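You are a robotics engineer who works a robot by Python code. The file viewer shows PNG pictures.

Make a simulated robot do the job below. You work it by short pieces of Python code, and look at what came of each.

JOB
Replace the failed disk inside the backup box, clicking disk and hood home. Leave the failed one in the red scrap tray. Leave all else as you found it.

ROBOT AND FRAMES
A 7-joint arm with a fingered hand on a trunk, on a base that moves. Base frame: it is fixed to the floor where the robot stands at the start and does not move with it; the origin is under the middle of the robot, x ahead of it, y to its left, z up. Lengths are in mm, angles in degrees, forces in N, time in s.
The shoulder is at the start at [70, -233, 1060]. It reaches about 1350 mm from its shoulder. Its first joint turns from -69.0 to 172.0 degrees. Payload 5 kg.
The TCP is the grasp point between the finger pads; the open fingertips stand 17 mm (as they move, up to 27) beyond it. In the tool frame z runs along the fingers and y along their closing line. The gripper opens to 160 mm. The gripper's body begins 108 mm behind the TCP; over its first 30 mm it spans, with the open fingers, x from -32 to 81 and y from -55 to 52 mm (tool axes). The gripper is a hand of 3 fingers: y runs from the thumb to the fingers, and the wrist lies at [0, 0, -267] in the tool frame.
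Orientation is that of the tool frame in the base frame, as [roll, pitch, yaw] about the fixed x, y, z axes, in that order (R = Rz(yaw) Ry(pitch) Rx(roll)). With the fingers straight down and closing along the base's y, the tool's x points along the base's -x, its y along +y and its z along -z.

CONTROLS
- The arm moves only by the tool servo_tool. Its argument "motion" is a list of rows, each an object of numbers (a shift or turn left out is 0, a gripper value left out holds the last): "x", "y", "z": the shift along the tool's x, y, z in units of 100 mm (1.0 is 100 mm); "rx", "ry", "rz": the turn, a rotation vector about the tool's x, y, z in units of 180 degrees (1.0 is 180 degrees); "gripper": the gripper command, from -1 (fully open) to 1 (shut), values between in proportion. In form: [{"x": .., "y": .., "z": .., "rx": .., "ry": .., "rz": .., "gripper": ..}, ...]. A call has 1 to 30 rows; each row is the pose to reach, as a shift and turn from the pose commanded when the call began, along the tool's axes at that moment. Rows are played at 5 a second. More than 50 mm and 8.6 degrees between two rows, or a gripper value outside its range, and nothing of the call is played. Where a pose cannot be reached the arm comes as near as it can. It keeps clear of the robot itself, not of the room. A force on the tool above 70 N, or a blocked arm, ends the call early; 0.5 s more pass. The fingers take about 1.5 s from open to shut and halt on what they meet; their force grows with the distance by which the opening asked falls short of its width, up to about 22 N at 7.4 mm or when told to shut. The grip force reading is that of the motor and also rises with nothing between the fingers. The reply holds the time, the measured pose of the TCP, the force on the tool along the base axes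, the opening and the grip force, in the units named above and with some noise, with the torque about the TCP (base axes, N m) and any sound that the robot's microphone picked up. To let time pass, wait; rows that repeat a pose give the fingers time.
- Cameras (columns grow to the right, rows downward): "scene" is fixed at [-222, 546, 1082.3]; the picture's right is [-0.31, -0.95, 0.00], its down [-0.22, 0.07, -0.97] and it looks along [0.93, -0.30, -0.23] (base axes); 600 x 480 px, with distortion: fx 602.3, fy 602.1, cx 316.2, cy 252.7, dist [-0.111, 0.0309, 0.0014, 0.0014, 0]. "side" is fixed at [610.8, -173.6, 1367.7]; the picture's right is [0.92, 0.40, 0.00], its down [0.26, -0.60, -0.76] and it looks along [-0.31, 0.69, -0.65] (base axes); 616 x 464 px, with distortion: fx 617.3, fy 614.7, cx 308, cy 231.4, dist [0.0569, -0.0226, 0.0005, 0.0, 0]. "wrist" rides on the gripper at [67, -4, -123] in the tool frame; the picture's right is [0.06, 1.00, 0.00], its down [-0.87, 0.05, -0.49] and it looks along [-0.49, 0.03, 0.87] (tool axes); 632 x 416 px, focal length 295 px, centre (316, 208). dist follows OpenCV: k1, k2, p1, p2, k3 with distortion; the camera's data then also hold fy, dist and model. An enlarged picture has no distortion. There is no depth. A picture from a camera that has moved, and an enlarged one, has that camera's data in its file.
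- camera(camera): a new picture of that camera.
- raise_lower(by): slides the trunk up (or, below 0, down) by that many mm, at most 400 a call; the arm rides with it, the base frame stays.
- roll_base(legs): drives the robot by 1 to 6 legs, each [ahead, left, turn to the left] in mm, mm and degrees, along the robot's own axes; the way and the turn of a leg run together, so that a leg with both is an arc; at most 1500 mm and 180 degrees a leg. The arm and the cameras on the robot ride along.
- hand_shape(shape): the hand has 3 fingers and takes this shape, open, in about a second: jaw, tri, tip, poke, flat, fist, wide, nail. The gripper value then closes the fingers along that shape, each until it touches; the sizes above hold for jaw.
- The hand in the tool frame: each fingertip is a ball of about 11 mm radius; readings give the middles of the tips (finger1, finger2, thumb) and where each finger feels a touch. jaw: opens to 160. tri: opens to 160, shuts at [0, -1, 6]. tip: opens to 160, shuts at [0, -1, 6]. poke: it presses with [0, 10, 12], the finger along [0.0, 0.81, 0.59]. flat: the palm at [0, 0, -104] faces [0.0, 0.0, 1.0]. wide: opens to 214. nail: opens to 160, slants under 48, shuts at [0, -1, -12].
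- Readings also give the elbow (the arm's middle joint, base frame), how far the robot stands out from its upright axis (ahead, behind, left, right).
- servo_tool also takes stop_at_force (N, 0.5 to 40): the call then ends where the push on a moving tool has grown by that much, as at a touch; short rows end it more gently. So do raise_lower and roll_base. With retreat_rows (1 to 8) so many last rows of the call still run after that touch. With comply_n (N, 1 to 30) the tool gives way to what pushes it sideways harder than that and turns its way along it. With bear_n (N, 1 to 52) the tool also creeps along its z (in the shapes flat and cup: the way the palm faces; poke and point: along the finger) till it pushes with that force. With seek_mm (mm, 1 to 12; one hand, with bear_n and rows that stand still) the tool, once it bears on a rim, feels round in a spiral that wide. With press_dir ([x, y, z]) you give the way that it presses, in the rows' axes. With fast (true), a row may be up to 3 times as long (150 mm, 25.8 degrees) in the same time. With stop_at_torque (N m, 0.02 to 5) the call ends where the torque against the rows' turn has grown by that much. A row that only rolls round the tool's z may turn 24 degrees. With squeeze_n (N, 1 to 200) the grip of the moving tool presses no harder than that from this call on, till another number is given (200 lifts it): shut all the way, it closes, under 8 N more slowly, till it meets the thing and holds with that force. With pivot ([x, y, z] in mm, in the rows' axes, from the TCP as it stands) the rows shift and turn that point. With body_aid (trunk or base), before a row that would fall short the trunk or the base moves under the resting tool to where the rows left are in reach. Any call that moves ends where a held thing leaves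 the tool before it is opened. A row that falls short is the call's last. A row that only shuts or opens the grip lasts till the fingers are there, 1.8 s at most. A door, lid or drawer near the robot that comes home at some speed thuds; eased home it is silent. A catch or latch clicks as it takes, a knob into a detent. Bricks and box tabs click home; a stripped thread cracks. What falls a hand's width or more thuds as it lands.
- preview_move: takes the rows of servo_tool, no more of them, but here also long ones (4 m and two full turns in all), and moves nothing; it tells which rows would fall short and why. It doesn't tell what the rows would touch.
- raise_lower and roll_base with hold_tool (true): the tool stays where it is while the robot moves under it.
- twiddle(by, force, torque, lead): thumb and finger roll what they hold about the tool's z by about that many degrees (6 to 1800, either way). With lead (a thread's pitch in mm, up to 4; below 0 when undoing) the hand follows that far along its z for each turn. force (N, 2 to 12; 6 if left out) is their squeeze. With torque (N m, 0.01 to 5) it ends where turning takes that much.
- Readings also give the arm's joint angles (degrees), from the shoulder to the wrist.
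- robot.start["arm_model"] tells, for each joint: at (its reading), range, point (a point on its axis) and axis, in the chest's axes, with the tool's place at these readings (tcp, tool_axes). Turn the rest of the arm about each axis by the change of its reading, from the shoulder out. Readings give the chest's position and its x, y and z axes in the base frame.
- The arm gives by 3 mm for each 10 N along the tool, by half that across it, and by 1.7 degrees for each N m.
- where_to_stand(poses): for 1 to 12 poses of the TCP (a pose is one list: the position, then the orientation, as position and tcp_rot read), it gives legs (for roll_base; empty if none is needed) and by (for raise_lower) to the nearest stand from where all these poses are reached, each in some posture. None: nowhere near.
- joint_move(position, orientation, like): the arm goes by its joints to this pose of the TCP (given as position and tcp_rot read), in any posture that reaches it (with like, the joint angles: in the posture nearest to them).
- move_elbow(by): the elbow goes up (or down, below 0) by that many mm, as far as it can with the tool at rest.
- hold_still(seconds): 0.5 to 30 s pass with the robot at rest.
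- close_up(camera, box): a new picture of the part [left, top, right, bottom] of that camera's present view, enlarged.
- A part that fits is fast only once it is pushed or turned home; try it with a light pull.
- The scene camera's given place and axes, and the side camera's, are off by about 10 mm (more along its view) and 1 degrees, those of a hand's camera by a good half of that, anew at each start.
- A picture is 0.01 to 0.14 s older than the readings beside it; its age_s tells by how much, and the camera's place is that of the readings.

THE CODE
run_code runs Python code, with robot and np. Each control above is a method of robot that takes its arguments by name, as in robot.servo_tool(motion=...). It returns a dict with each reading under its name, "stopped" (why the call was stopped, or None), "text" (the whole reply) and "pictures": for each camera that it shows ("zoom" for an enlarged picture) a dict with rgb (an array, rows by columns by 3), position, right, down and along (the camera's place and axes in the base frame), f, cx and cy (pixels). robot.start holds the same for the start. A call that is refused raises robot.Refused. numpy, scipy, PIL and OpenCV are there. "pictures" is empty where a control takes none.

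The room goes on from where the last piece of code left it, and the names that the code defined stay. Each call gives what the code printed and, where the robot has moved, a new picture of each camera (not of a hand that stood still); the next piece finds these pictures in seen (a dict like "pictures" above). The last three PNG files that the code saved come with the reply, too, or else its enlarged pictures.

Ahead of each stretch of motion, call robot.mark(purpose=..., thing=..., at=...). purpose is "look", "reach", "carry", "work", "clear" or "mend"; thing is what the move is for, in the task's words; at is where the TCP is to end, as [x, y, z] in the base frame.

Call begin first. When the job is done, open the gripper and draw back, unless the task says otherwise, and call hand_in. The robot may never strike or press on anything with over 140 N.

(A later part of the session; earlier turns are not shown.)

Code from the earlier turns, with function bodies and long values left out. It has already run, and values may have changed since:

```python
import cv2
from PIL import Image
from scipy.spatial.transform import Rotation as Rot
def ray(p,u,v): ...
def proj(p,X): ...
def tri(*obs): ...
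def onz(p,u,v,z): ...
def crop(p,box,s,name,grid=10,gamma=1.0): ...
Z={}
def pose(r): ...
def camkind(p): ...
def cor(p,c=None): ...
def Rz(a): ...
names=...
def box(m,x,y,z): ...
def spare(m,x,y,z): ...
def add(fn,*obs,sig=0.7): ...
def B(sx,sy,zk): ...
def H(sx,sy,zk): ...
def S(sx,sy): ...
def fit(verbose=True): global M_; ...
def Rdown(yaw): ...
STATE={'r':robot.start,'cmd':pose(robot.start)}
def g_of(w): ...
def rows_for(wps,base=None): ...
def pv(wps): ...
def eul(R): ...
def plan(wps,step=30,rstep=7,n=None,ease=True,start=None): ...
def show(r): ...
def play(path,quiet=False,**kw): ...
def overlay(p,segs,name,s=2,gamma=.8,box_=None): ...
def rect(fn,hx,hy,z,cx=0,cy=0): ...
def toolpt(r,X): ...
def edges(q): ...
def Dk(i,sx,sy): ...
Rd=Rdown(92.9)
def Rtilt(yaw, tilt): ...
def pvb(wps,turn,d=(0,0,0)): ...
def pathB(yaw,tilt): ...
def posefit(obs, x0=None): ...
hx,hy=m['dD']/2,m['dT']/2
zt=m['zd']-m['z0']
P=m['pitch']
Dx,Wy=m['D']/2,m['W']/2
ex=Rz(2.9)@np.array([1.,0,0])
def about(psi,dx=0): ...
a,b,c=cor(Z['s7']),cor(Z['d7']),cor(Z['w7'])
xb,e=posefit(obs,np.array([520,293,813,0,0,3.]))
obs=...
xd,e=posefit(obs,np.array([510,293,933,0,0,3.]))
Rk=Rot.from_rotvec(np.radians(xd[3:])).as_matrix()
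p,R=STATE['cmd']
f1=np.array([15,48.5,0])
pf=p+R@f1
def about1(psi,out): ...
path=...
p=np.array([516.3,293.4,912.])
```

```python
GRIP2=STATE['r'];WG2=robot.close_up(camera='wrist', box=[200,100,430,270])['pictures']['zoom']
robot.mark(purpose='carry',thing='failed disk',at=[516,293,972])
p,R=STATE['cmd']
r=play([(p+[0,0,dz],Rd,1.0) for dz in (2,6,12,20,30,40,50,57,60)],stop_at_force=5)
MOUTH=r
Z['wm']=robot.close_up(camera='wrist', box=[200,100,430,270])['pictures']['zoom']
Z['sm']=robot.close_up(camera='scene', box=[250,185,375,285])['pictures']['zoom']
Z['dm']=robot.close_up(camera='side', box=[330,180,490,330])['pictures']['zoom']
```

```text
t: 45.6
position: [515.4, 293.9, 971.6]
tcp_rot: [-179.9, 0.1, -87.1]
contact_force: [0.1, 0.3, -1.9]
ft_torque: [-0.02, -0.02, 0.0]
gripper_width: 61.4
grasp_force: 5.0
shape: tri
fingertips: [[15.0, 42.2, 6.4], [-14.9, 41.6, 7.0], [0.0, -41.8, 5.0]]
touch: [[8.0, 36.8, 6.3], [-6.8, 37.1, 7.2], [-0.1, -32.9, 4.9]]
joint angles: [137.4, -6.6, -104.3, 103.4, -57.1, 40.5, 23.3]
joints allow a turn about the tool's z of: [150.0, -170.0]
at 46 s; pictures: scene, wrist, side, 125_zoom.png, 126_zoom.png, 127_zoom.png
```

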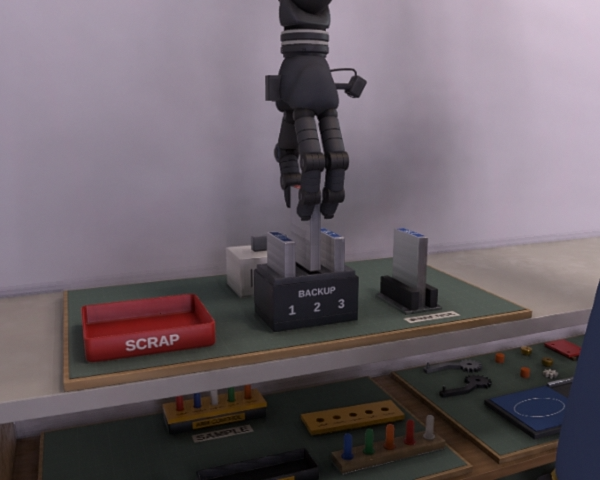

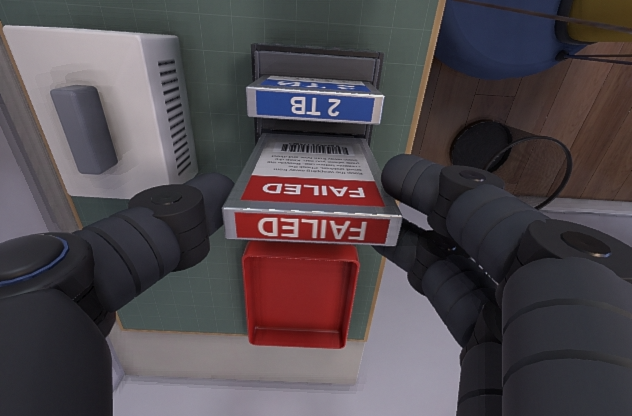

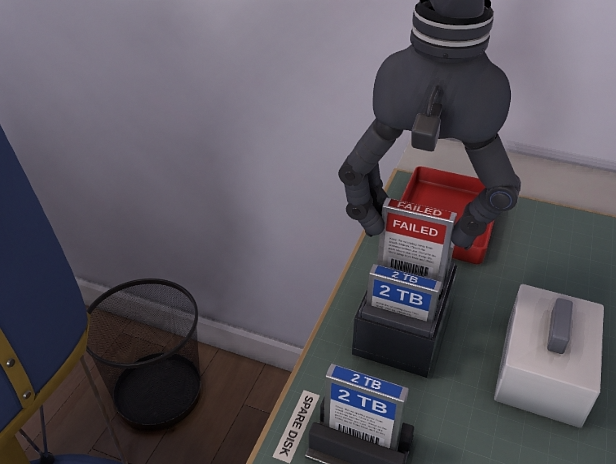

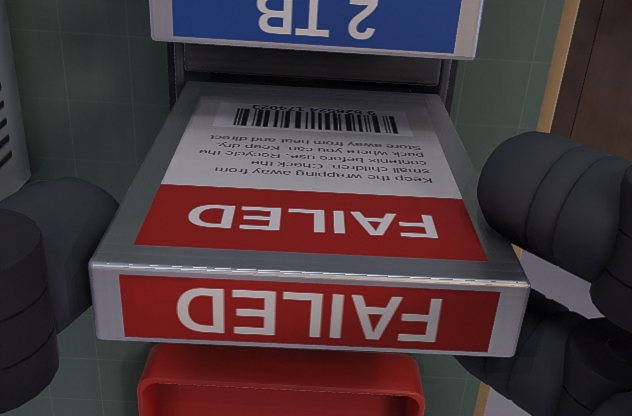

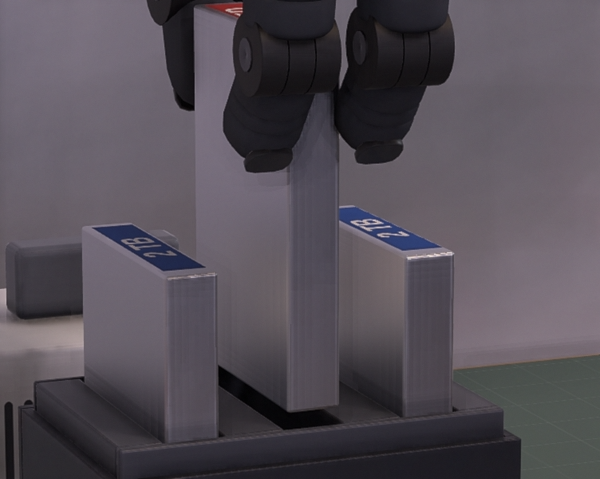

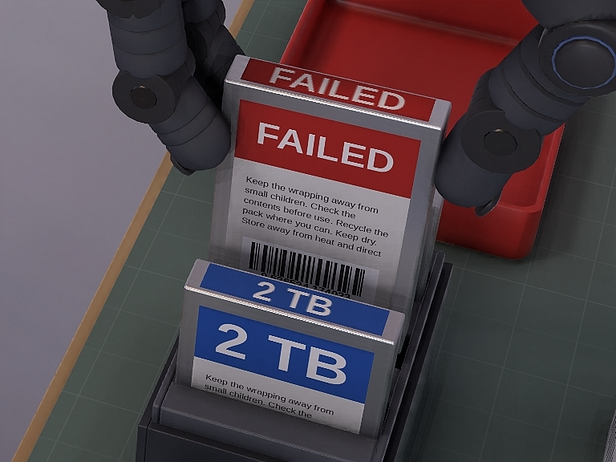

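```python
robot.mark(purpose='carry',thing='failed disk',at=[512,491,858])
p,R=STATE['cmd']
path=plan([([516,293.5,1003],Rd,1),([516,300,1026],Rtilt(92.9,-1),1),([515,350,1034],Rtilt(92.9,-9),1),([513.5,440,1005],Rtilt(92.9,-22),1),([512,505,950],Rtilt(92.9,-28),1),([511.5,524,906],Rtilt(92.9,-28),1)],step=20)
print(len(path));print([q[0].round().tolist() for q in path])
t=robot.preview_move(motion=rows_for(path))['text'];print(t)
if t.startswith('every row'):
    r=play(path)
    Z['st']=robot.close_up(camera='scene', box=[70,220,270,380])['pictures']['zoom']
    Z['wt']=robot.close_up(camera='wrist', box=[170,40,470,300])['pictures']['zoom']
```

```text
19
[[516.0, 293.0, 979.0], [516.0, 293.0, 993.0], [516.0, 295.0, 1014.0], [516.0, 303.0, 1027.0], [516.0, 320.0, 1032.0], [515.0, 343.0, 1034.0], [515.0, 362.0, 1033.0], [514.0, 381.0, 1029.0], [514.0, 400.0, 1023.0], [514.0, 419.0, 1015.0], [514.0, 436.0, 1007.0], [513.0, 453.0, 998.0], [513.0, 469.0, 987.0], [513.0, 485.0, 974.0], [512.0, 498.0, 959.0], [512.0, 509.0, 944.0], [512.0, 517.0, 927.0], [512.0, 522.0, 913.0], [512.0, 524.0, 906.0]]
every row is in reach
fingertips at the last pose, as now bent (base frame): [[470.0, 511.0, 895.0], [469.0, 538.0, 908.0], [554.0, 528.0, 902.0]]
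t: 49.9
position: [511.5, 524.9, 905.5]
tcp_rot: [179.7, 28.0, -87.1]
contact_force: [0.4, 0.5, -1.5]
ft_torque: [-0.06, 0.01, -0.01]
gripper_width: 61.4
grasp_force: 4.9
shape: tri
fingertips: [[15.0, 42.2, 6.4], [-14.9, 41.6, 7.0], [0.0, -41.8, 5.0]]
touch: [[8.5, 36.3, 6.2], [-7.6, 37.4, 6.5], [-0.3, -33.1, 5.0]]
joint angles: [121.3, -13.7, -100.6, 94.3, -40.9, 17.6, 28.9]
joints allow a turn about the tool's z of: [160.0, -80.0]
at 50 s; pictures: scene, wrist, side, 131_zoom.png, 132_zoom.png
```

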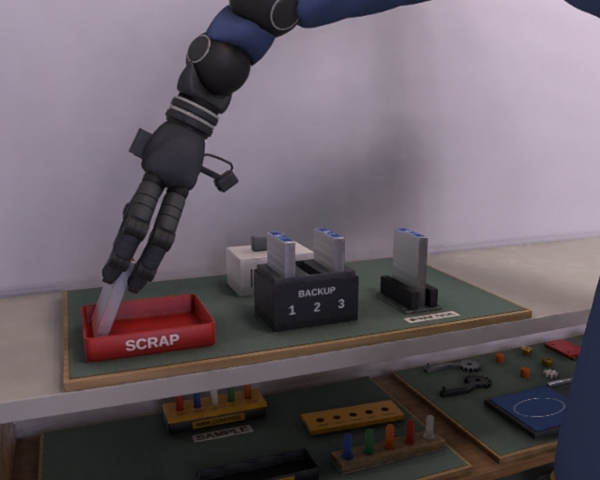

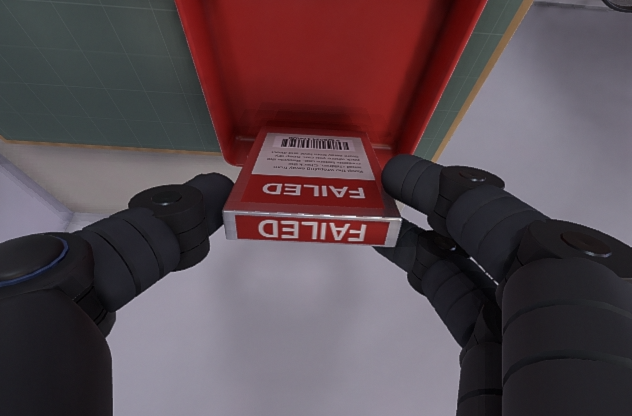

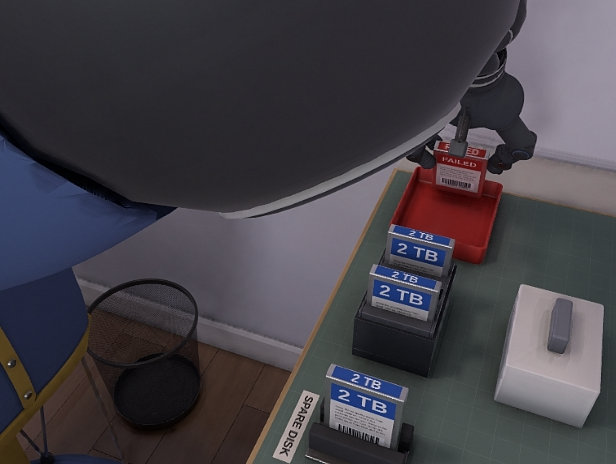

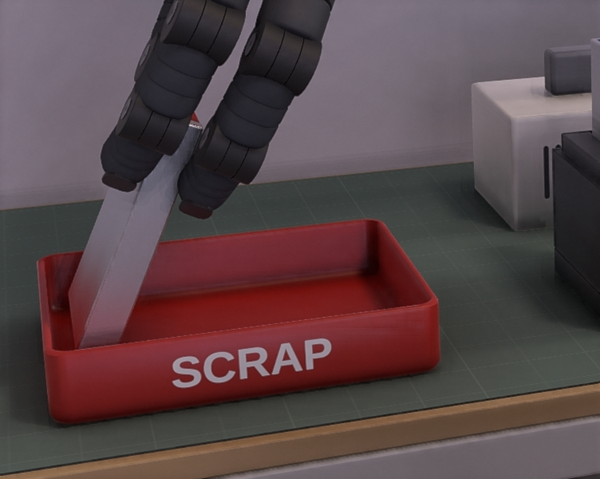

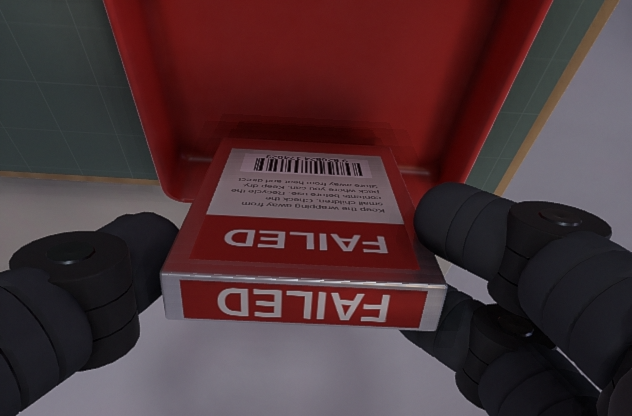

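```python
robot.mark(purpose='carry',thing='failed disk',at=[513,487,858])
def arc(th,tilt,cy=557.5,cz=816.5):
    t=np.radians(th); y=cy-78.7*np.sin(t)+7.5*np.cos(t); z=cz+78.7*np.cos(t)+7.5*np.sin(t)
    Rn=Rtilt(92.9,-tilt)
    return (np.array([511.3-0.05*(y-527),y,z])-6*Rn[:,2],Rn,1.0)
p,R=STATE['cmd']
path=[(p+[0,0,-5],R,1.0),arc(28,28),arc(31,28),arc(35,28),arc(40,27.5),arc(45,27),arc(50,26.5),arc(55,26),arc(60,25.5),arc(64,25),arc(67,25)]
print([q[0].round(1).tolist() for q in path])
r=play(path,stop_at_force=7)
Z['st']=robot.close_up(camera='scene', box=[70,220,320,380])['pictures']['zoom']
Z['wt']=robot.close_up(camera='wrist', box=[150,40,490,330])['pictures']['zoom']
```

```text
[[511.5, 524.0, 901.0], [511.4, 524.4, 894.8], [511.6, 520.6, 893.1], [511.9, 515.7, 890.6], [512.2, 509.9, 886.9], [512.4, 504.4, 882.8], [512.7, 499.4, 878.2], [512.9, 494.7, 873.2], [513.1, 490.5, 867.8], [513.3, 487.5, 863.2], [513.4, 485.5, 859.6]]
t: 52.9
position: [513.1, 485.3, 859.9]
tcp_rot: [179.9, 25.4, -87.2]
contact_force: [0.3, -0.7, -0.3]
ft_torque: [0.07, 0.08, -0.03]
gripper_width: 61.8
grasp_force: 4.8
shape: tri
fingertips: [[14.5, 43.6, 6.4], [-15.3, 38.3, 5.4], [0.0, -41.8, 5.0]]
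touch: [[14.3, 35.8, 6.2], [-7.8, 36.5, 13.1], [1.1, -33.2, 4.7]]
joint angles: [119.7, -12.2, -103.2, 98.5, -41.2, 15.0, 28.8]
joints allow a turn about the tool's z of: [160.0, -90.0]
at 53 s; pictures: scene, wrist, side, 135_zoom.png, 136_zoom.png
```

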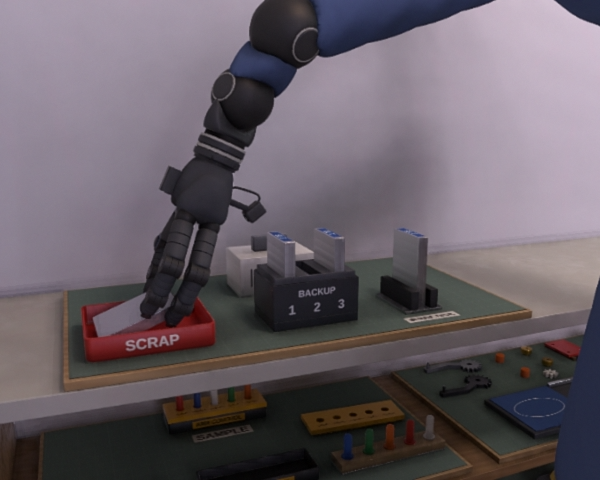

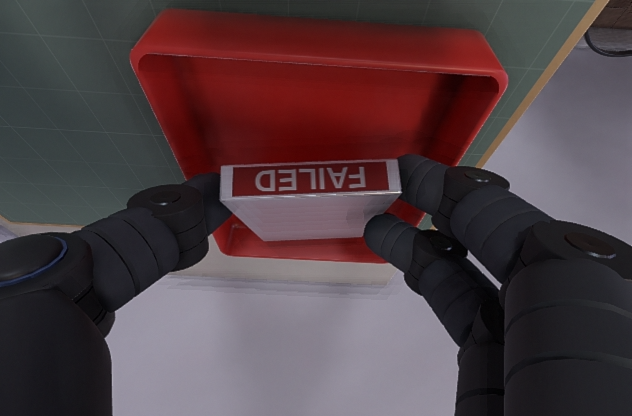

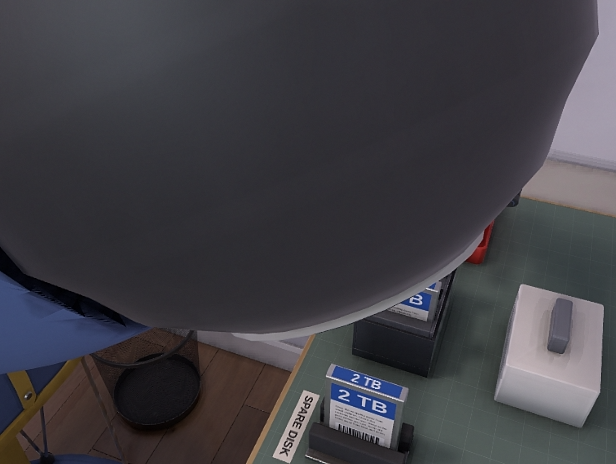

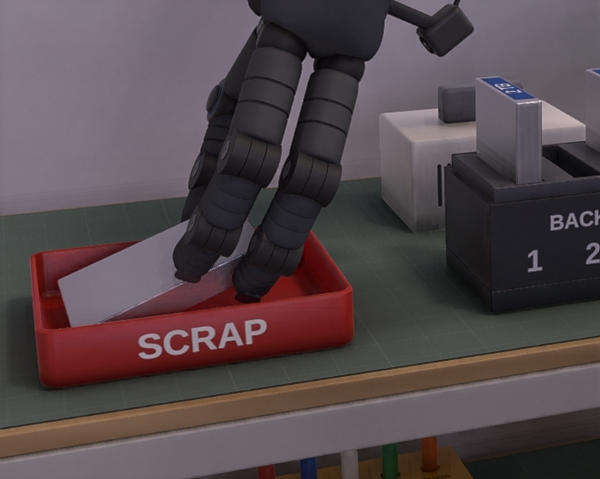

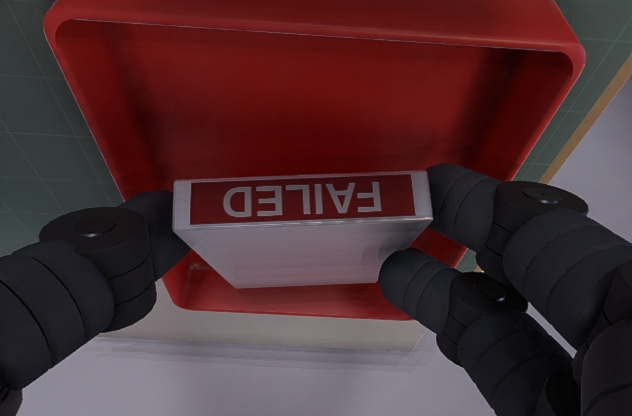

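```python
robot.mark(purpose='clear',thing='failed disk',at=[513,468,905])
p,R=STATE['cmd']
r=play([(p,R,g_of(68)),(p,R,g_of(73)),(p,R,g_of(73))])
Z['wt']=robot.close_up(camera='wrist', box=[150,40,490,330])['pictures']['zoom']
if 'touch' not in r:
    robot.mark(purpose='reach',thing='spare disk',at=[524,133,945])
    path=plan([(p+[0,-4,28],R,g_of(74)),([514,455,945],Rtilt(92.9,-19),g_of(80)),([517,370,985],Rtilt(92.9,-9),g_of(86)),([521,240,985],Rtilt(92.9,-2),g_of(86)),([523.5,155,968],Rd,g_of(86)),([524.2,133.5,945],Rd,g_of(86))],step=28)
    print(len(path));print([q[0].round().tolist() for q in path])
    r=play(path)
    Z['wsp']=robot.close_up(camera='wrist', box=[200,90,430,260])['pictures']['zoom']
    m=names
    overlay(Z['wsp'],rect(spare,m['dD']/2,m['dT']/2,m['dz']),'o.png')
    Z['st']=robot.close_up(camera='side', box=[380,155,530,270])['pictures']['zoom']
    crop(Z['st'],[0,0,616,462],1,'b.png',grid=0)
    crop(Z['wt'],[0,0,632,416],1,'c.png',grid=0)
```

```text
t: 54.3
position: [513.1, 485.5, 860.3]
tcp_rot: [-180.0, 25.4, -87.2]
contact_force: [-0.1, 0.5, 0.3]
mean force: [-0.04, -0.29, -0.37]
ft_torque: [0.02, 0.0, 0.01]
gripper_width: 72.5
grasp_force: 0.1
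shape: tri
fingertips: [[15.4, 47.0, 7.5], [-15.1, 45.8, 6.3], [0.2, -47.8, 5.2]]
joint angles: [119.8, -12.3, -103.2, 98.5, -41.3, 15.0, 28.8]
joints allow a turn about the tool's z of: [160.0, -90.0]
18
[[513.0, 485.0, 869.0], [513.0, 481.0, 889.0], [514.0, 473.0, 916.0], [514.0, 460.0, 939.0], [514.0, 443.0, 956.0], [515.0, 419.0, 971.0], [516.0, 392.0, 982.0], [517.0, 366.0, 985.0], [518.0, 340.0, 985.0], [519.0, 313.0, 985.0], [520.0, 285.0, 985.0], [520.0, 258.0, 985.0], [521.0, 232.0, 985.0], [522.0, 204.0, 982.0], [523.0, 177.0, 976.0], [524.0, 153.0, 967.0], [524.0, 139.0, 953.0], [524.0, 134.0, 945.0]]
t: 58.4
position: [523.3, 130.9, 944.6]
tcp_rot: [179.7, 0.3, -86.9]
contact_force: [1.0, 0.3, 0.7]
ft_torque: [0.01, -0.03, -0.03]
gripper_width: 85.5
grasp_force: 0.1
shape: tri
fingertips: [[15.2, 52.5, 6.8], [-15.3, 52.9, 6.2], [0.1, -55.6, 5.0]]
joint angles: [136.2, 8.7, -107.9, 119.2, -56.9, 34.7, 20.6]
joints allow a turn about the tool's z of: [150.0, -200.0]
at 58 s; pictures: scene, wrist, side, o.png, b.png, c.png
```

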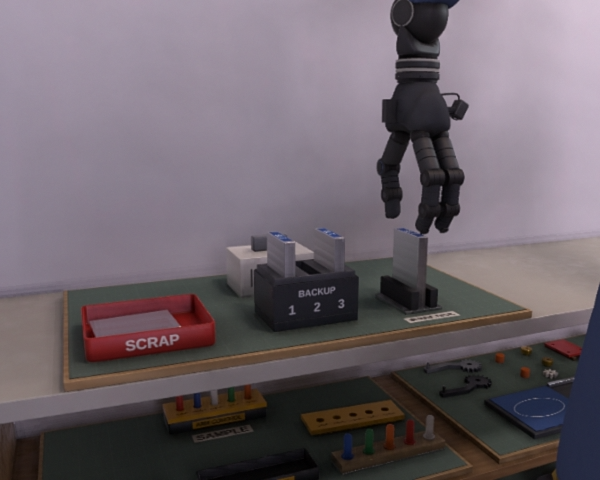

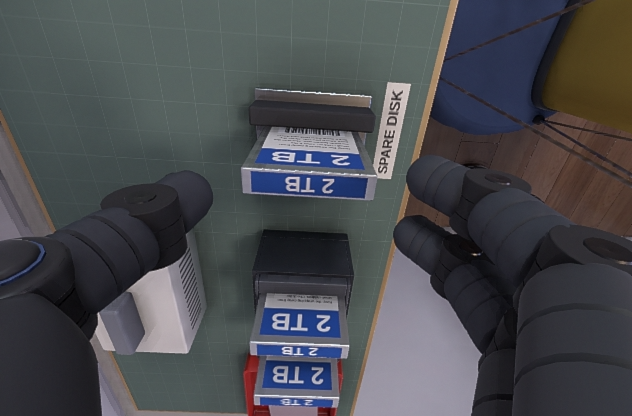

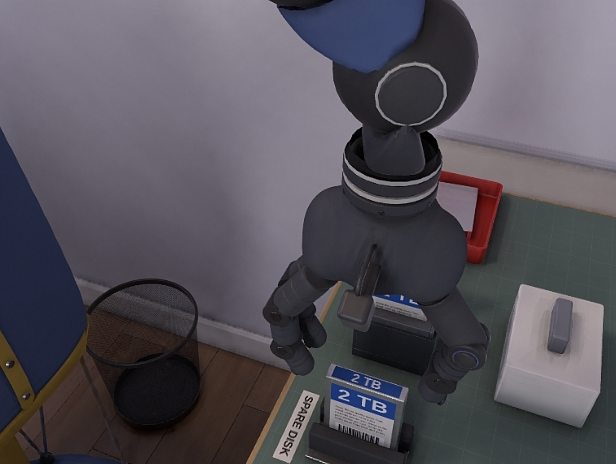

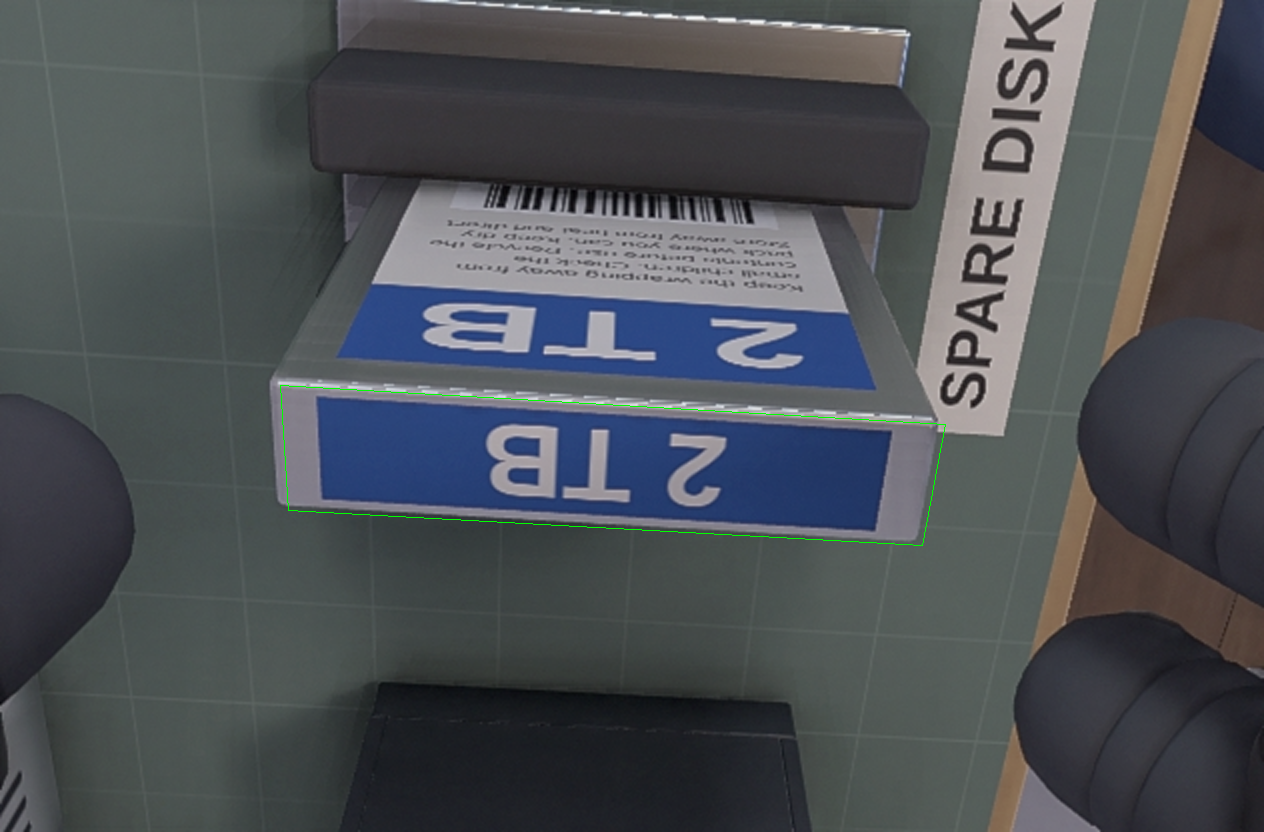

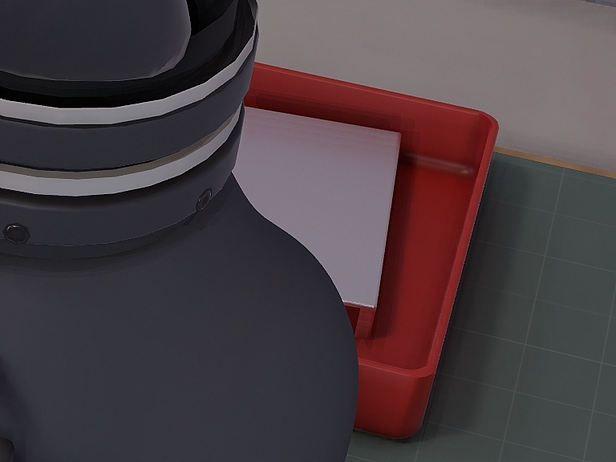

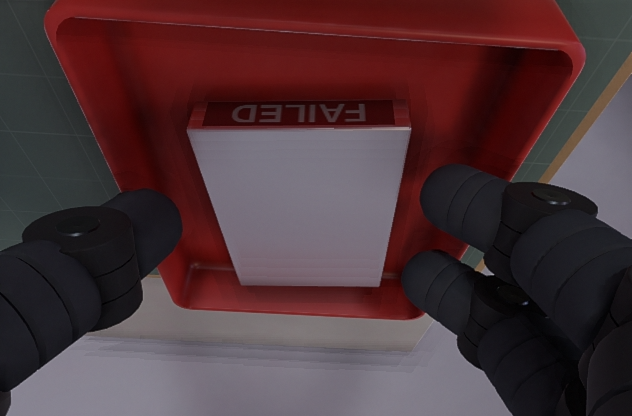

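```python
print(Z['wsp']['position'],STATE['r']['position'])
c=cor(Z['wsp'])
obs=[(c,135.5,189.5,(hx,-hy,0)),(c,470,210,(-hx,-hy,0)),(c,139,252,(hx,hy,0)),(c,459,271,(-hx,hy,0))]
print([onz(c,u,v,916.3).tolist() for _,u,v,_ in obs], np.mean([onz(c,u,v,916.3) for _,u,v,_ in obs],0))
robot.mark(purpose='reach',thing='spare disk',at=[525,133,901])
r=play(plan([([525.7,134.4,901.2],Rd,g_of(80))],n=6),stop_at_force=5)
Z['wsp2']=robot.close_up(camera='wrist', box=[200,100,430,270])['pictures']['zoom']
crop(Z['wsp2'],[0,0,632,416],2,'a.png',grid=20,gamma=.7)
crop(WG2,[0,0,632,416],2,'b.png',grid=20,gamma=.7)
```

```text
[ 532.3   64.3 1065.9] [523.3, 130.9, 944.6]
[[558.3, 127.0, 916.3], [488.5, 123.8, 916.3], [557.7, 141.6, 916.3], [487.7, 138.5, 916.3]] [523.05  132.725 916.3  ]
t: 60.6
position: [525.4, 133.2, 901.9]
tcp_rot: [179.7, 0.3, -86.9]
contact_force: [0.1, 0.4, 0.0]
ft_torque: [-0.01, 0.01, 0.0]
gripper_width: 81.5
grasp_force: 0.0
shape: tri
fingertips: [[15.3, 51.0, 7.8], [-15.6, 50.8, 6.4], [0.0, -52.4, 5.4]]
joint angles: [133.5, 7.4, -109.8, 120.3, -55.4, 30.5, 21.7]
joints allow a turn about the tool's z of: [150.0, -200.0]
at 61 s; pictures: scene, wrist, side, a.png, b.png
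```

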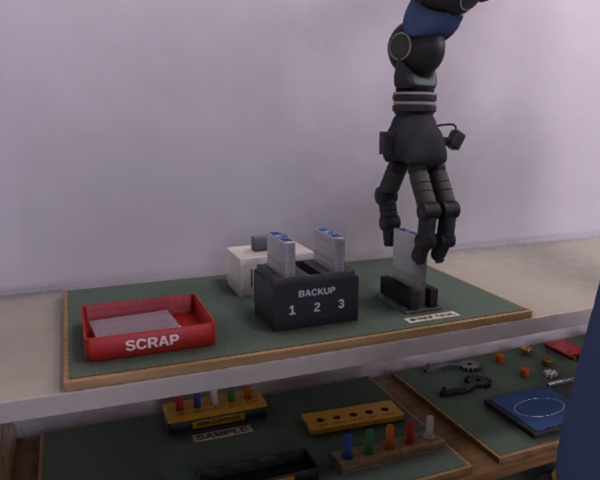

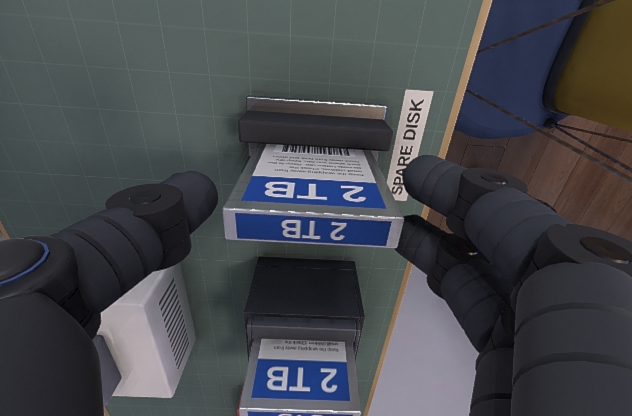

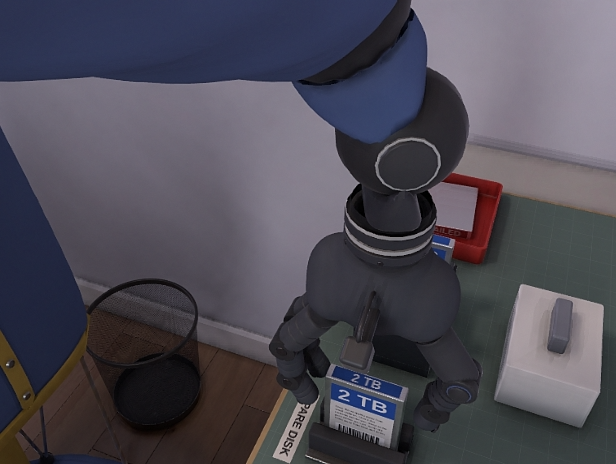

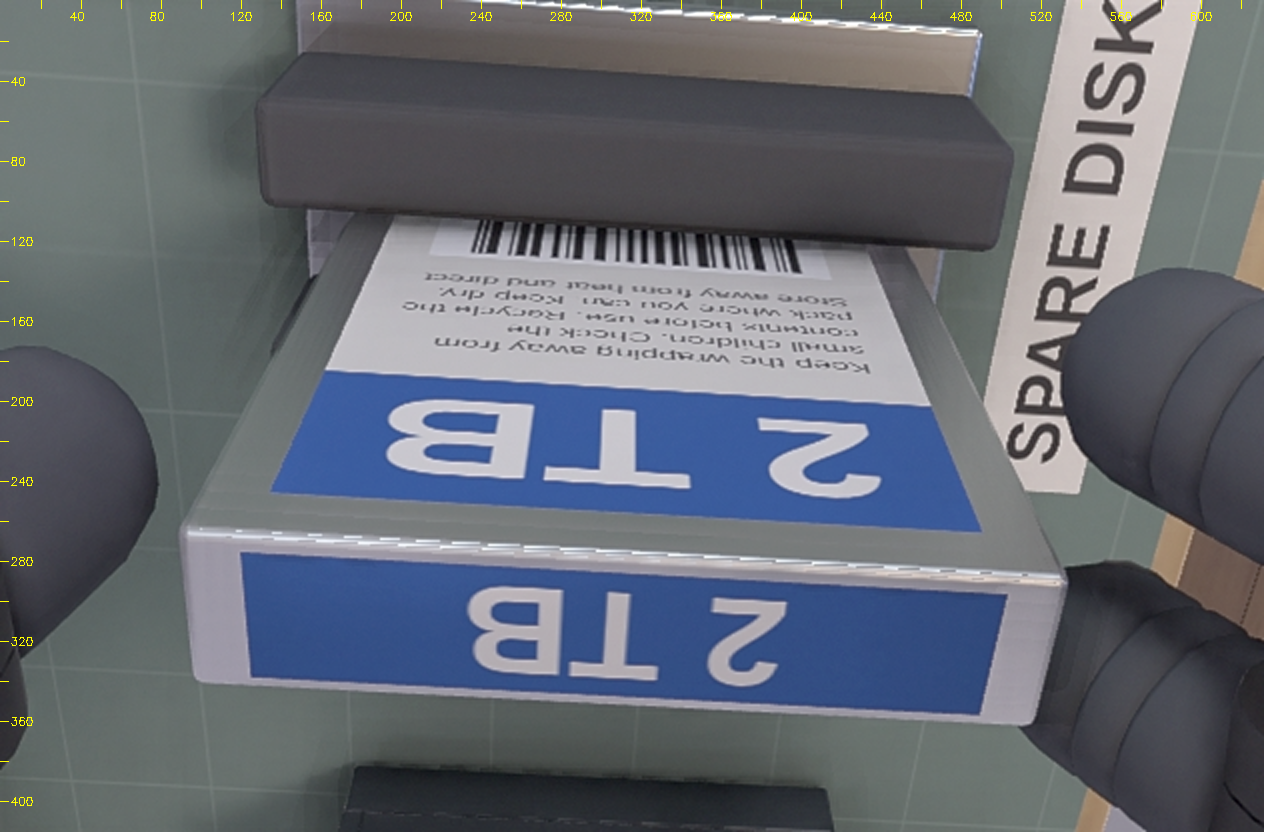

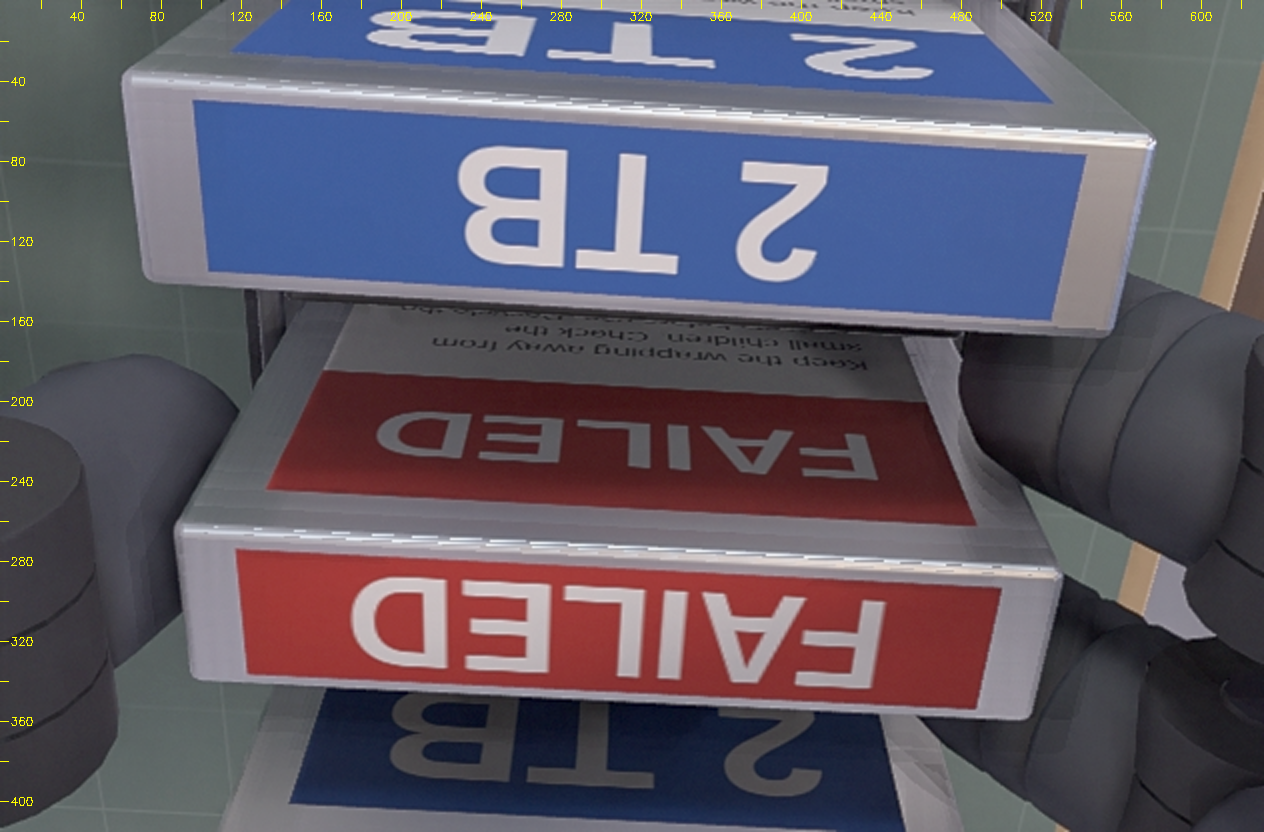

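```python
p,R=STATE['cmd']
r=play([(p,Rd,1.0)]*3,squeeze_n=5)
robot.mark(purpose='carry',thing='spare disk',at=[516,294,975])
if 58<r['gripper_width']<66:
    r=play([(p+[0,0,dz],Rd,1.0) for dz in (3,9,18,29,40)],stop_at_force=5)
    Z['wsp3']=robot.close_up(camera='wrist', box=[200,100,430,270])['pictures']['zoom']
```

```text
t: 62.2
position: [525.2, 133.1, 901.8]
tcp_rot: [179.6, 0.4, -87.0]
contact_force: [0.1, -0.1, 0.1]
mean force: [-0.13, 0.23, 0.08]
ft_torque: [0.04, 0.05, 0.01]
gripper_width: 61.8
grasp_force: 4.7
shape: tri
fingertips: [[15.3, 43.2, 6.4], [-15.1, 41.7, 5.4], [-0.1, -42.4, 5.2]]
touch: [[7.7, 38.8, 5.8], [-7.6, 38.3, 6.2], [0.3, -32.1, 4.7]]
joint angles: [133.5, 7.4, -109.8, 120.2, -55.4, 30.6, 21.7]
joints allow a turn about the tool's z of: [150.0, -200.0]
t: 64.3
position: [525.7, 134.4, 941.1]
tcp_rot: [179.7, 0.4, -86.9]
contact_force: [0.2, -0.3, -1.4]
ft_torque: [0.02, 0.01, 0.0]
gripper_width: 61.6
grasp_force: 4.6
shape: tri
fingertips: [[15.4, 42.6, 6.5], [-15.1, 41.7, 5.4], [-0.1, -42.4, 5.2]]
touch: [[7.3, 37.5, 7.1], [-7.2, 37.8, 5.4], [-0.5, -31.9, 5.5]]
joint angles: [136.4, 8.2, -108.6, 118.9, -56.1, 34.6, 20.7]
joints allow a turn about the tool's z of: [150.0, -200.0]
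at 64 s; pictures: scene, wrist, side, 149_zoom.png
```

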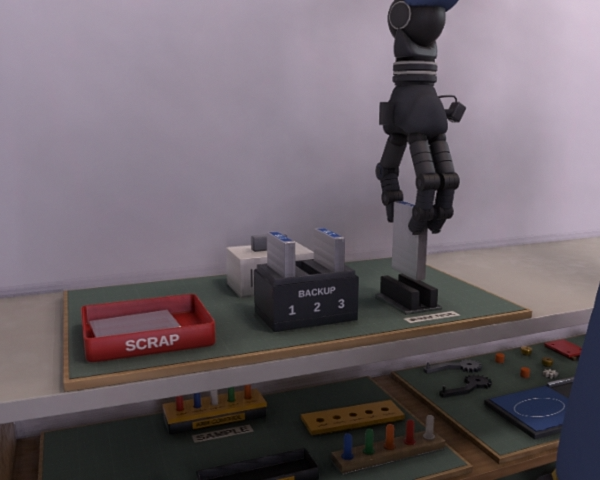

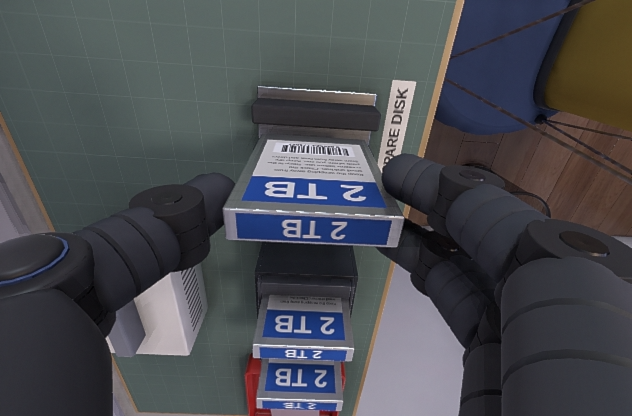

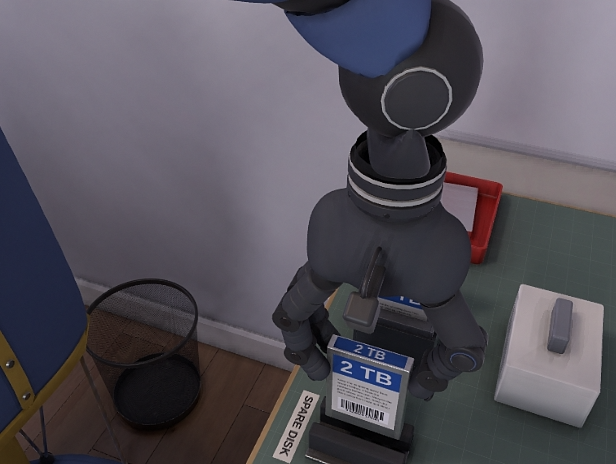

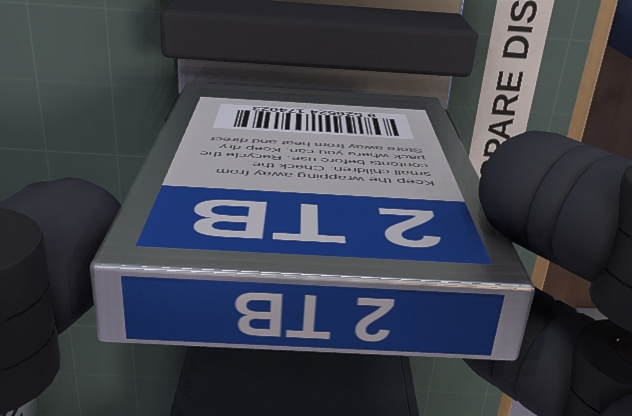

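```python
robot.mark(purpose='carry',thing='spare disk',at=[516,294,972])
path=plan([([524.5,152,990],Rd,1),([521.5,205,1024],Rd,1),([518.5,258,1030],Rd,1),([516.9,288,1024],Rd,1),([516.7,293.5,1008],Rd,1),([516.7,293.6,972],Rd,1)],step=16)
print(len(path));print([q[0].round().tolist() for q in path])
r=play(path)
Z['wm2']=robot.close_up(camera='wrist', box=[200,100,430,270])['pictures']['zoom']
Z['sm2']=robot.close_up(camera='scene', box=[250,185,375,285])['pictures']['zoom']
Z['dm2']=robot.close_up(camera='side', box=[330,180,490,330])['pictures']['zoom']
def gam(q,g=.5): return (255*(q['rgb']/255.)**g).astype(np.uint8)
def side2(k1,k2,box_,s,name):
    ims=[cv2.resize(gam(Z[k])[box_[1]:box_[3],box_[0]:box_[2]],None,fx=s,fy=s,interpolation=cv2.INTER_CUBIC) for k in (k1,k2)]
    Image.fromarray(np.vstack(ims)).save(name)
side2('wm','wm2',[120,20,520,160],3,'a.png');side2('sm','sm2',[150,330,450,470],3,'b.png');side2('dm','dm2',[150,190,500,440],2,'c.png')
```

```text
18
[[526.0, 135.0, 947.0], [525.0, 138.0, 960.0], [525.0, 143.0, 975.0], [525.0, 150.0, 987.0], [524.0, 159.0, 998.0], [523.0, 171.0, 1009.0], [523.0, 186.0, 1017.0], [522.0, 201.0, 1023.0], [521.0, 215.0, 1026.0], [520.0, 231.0, 1028.0], [519.0, 247.0, 1030.0], [518.0, 262.0, 1030.0], [517.0, 280.0, 1027.0], [517.0, 290.0, 1021.0], [517.0, 294.0, 1005.0], [517.0, 294.0, 989.0], [517.0, 294.0, 978.0], [517.0, 294.0, 972.0]]
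t: 68.3
position: [518.5, 293.9, 971.6]
tcp_rot: [179.8, 0.4, -86.9]
contact_force: [0.1, 0.1, -1.9]
ft_torque: [0.02, 0.01, 0.01]
gripper_width: 61.6
grasp_force: 5.4
shape: tri
fingertips: [[15.4, 42.6, 6.5], [-15.1, 41.7, 5.4], [-0.1, -42.4, 5.2]]
touch: [[8.3, 38.1, 6.9], [-6.5, 38.0, 6.2], [0.1, -32.0, 4.7]]
joint angles: [137.2, -6.4, -104.4, 103.1, -57.0, 40.8, 22.7]
joints allow a turn about the tool's z of: [150.0, -170.0]
at 68 s; pictures: scene, wrist, side, a.png, b.png, c.png
```

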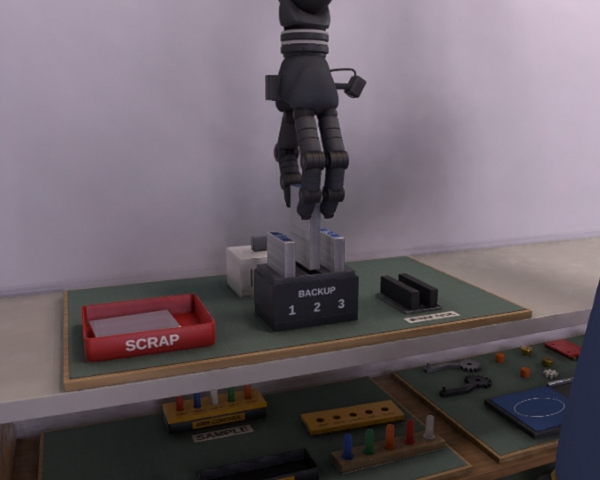

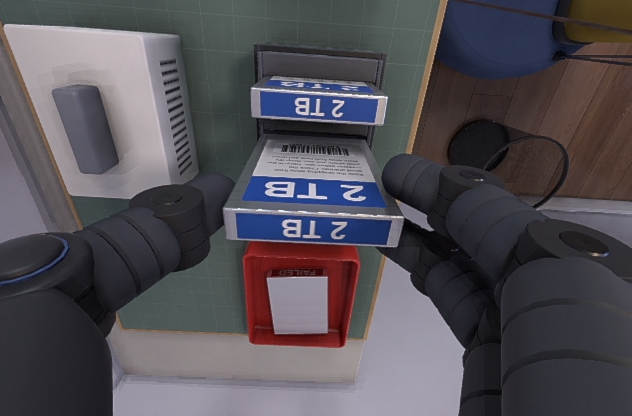

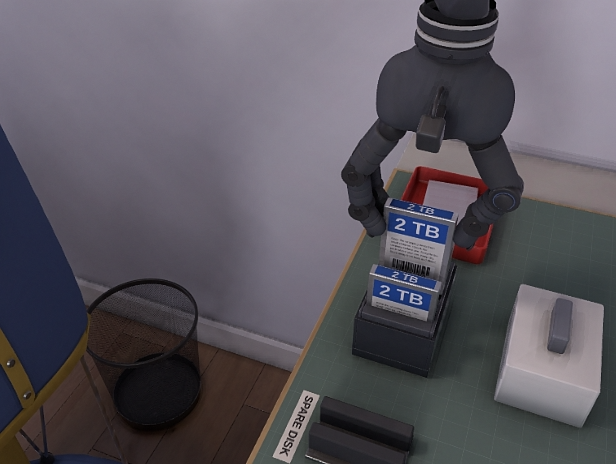

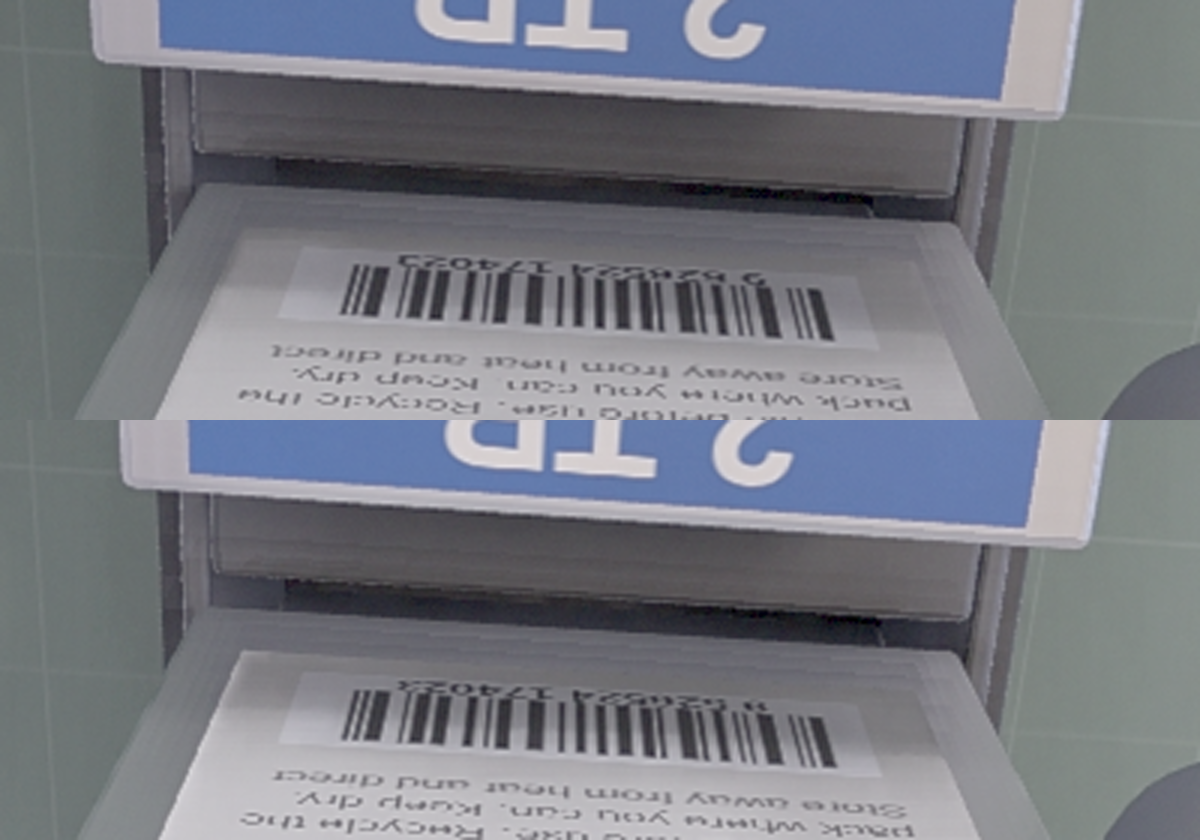

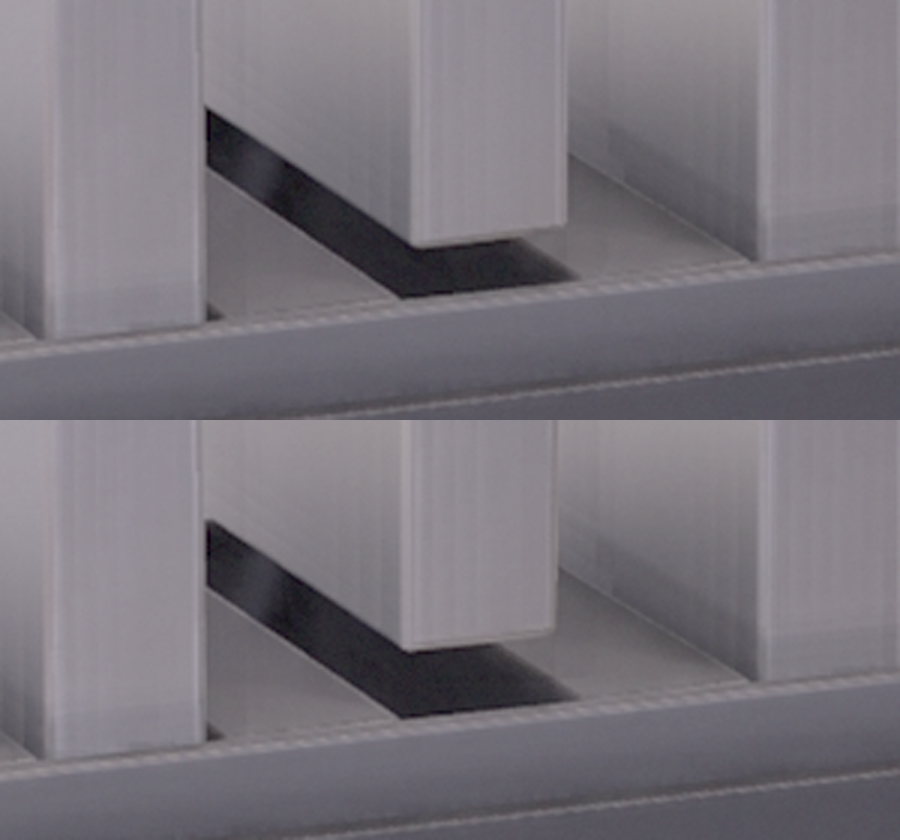

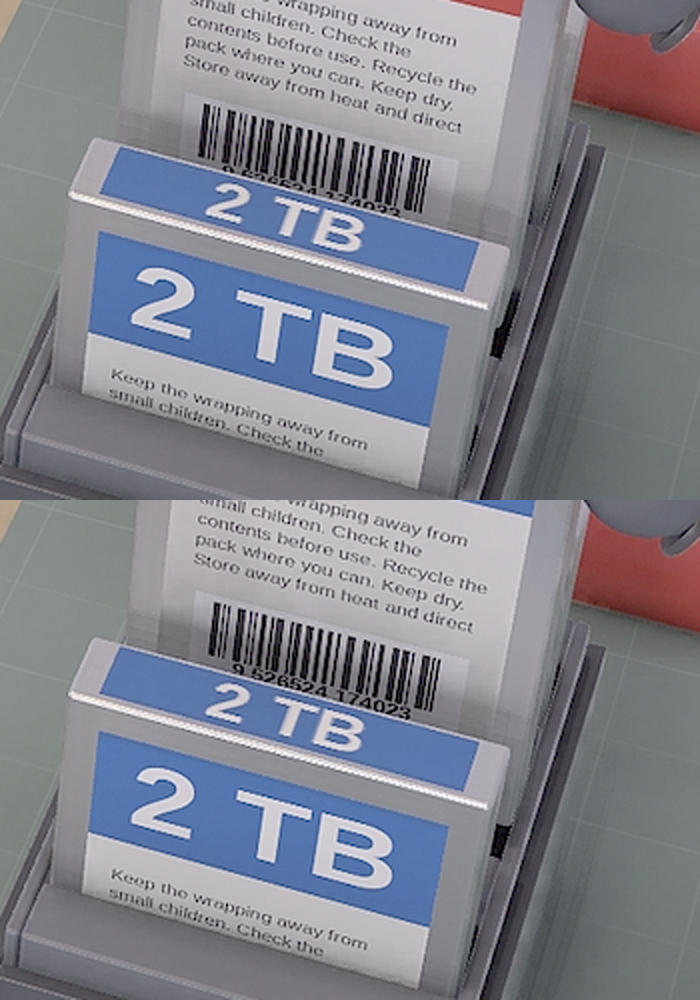

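```python
robot.mark(purpose='carry',thing='spare disk',at=[516,293,912])
q=np.array([515.9,293.4,0])
r=play([(q+[0,0,z],Rd,1.0) for z in (970.5,968,965,962,958,952,944,936,928,921,916,913,911)],stop_at_force=3)
Z['wi']=robot.close_up(camera='wrist', box=[180,80,450,310])['pictures']['zoom']
Z['si']=robot.close_up(camera='scene', box=[250,200,375,300])['pictures']['zoom']
Z['di']=robot.close_up(camera='side', box=[330,200,490,350])['pictures']['zoom']
```

```text
t: 71.8
position: [515.6, 293.6, 912.2]
tcp_rot: [179.8, 0.4, -86.9]
contact_force: [0.5, 0.0, 1.2]
ft_torque: [-0.01, -0.03, 0.03]
gripper_width: 61.5
grasp_force: 4.6
shape: tri
fingertips: [[15.4, 42.6, 6.5], [-15.1, 41.7, 5.4], [0.4, -43.0, 5.2]]
touch: [[7.7, 36.8, 7.2], [-7.1, 37.5, 6.3], [-0.4, -33.4, 5.2]]
joint angles: [133.5, -7.7, -106.3, 105.4, -55.1, 35.4, 25.0]
joints allow a turn about the tool's z of: [150.0, -130.0]
at 72 s; pictures: scene, wrist, side, 157_zoom.png, 158_zoom.png, 159_zoom.png
```

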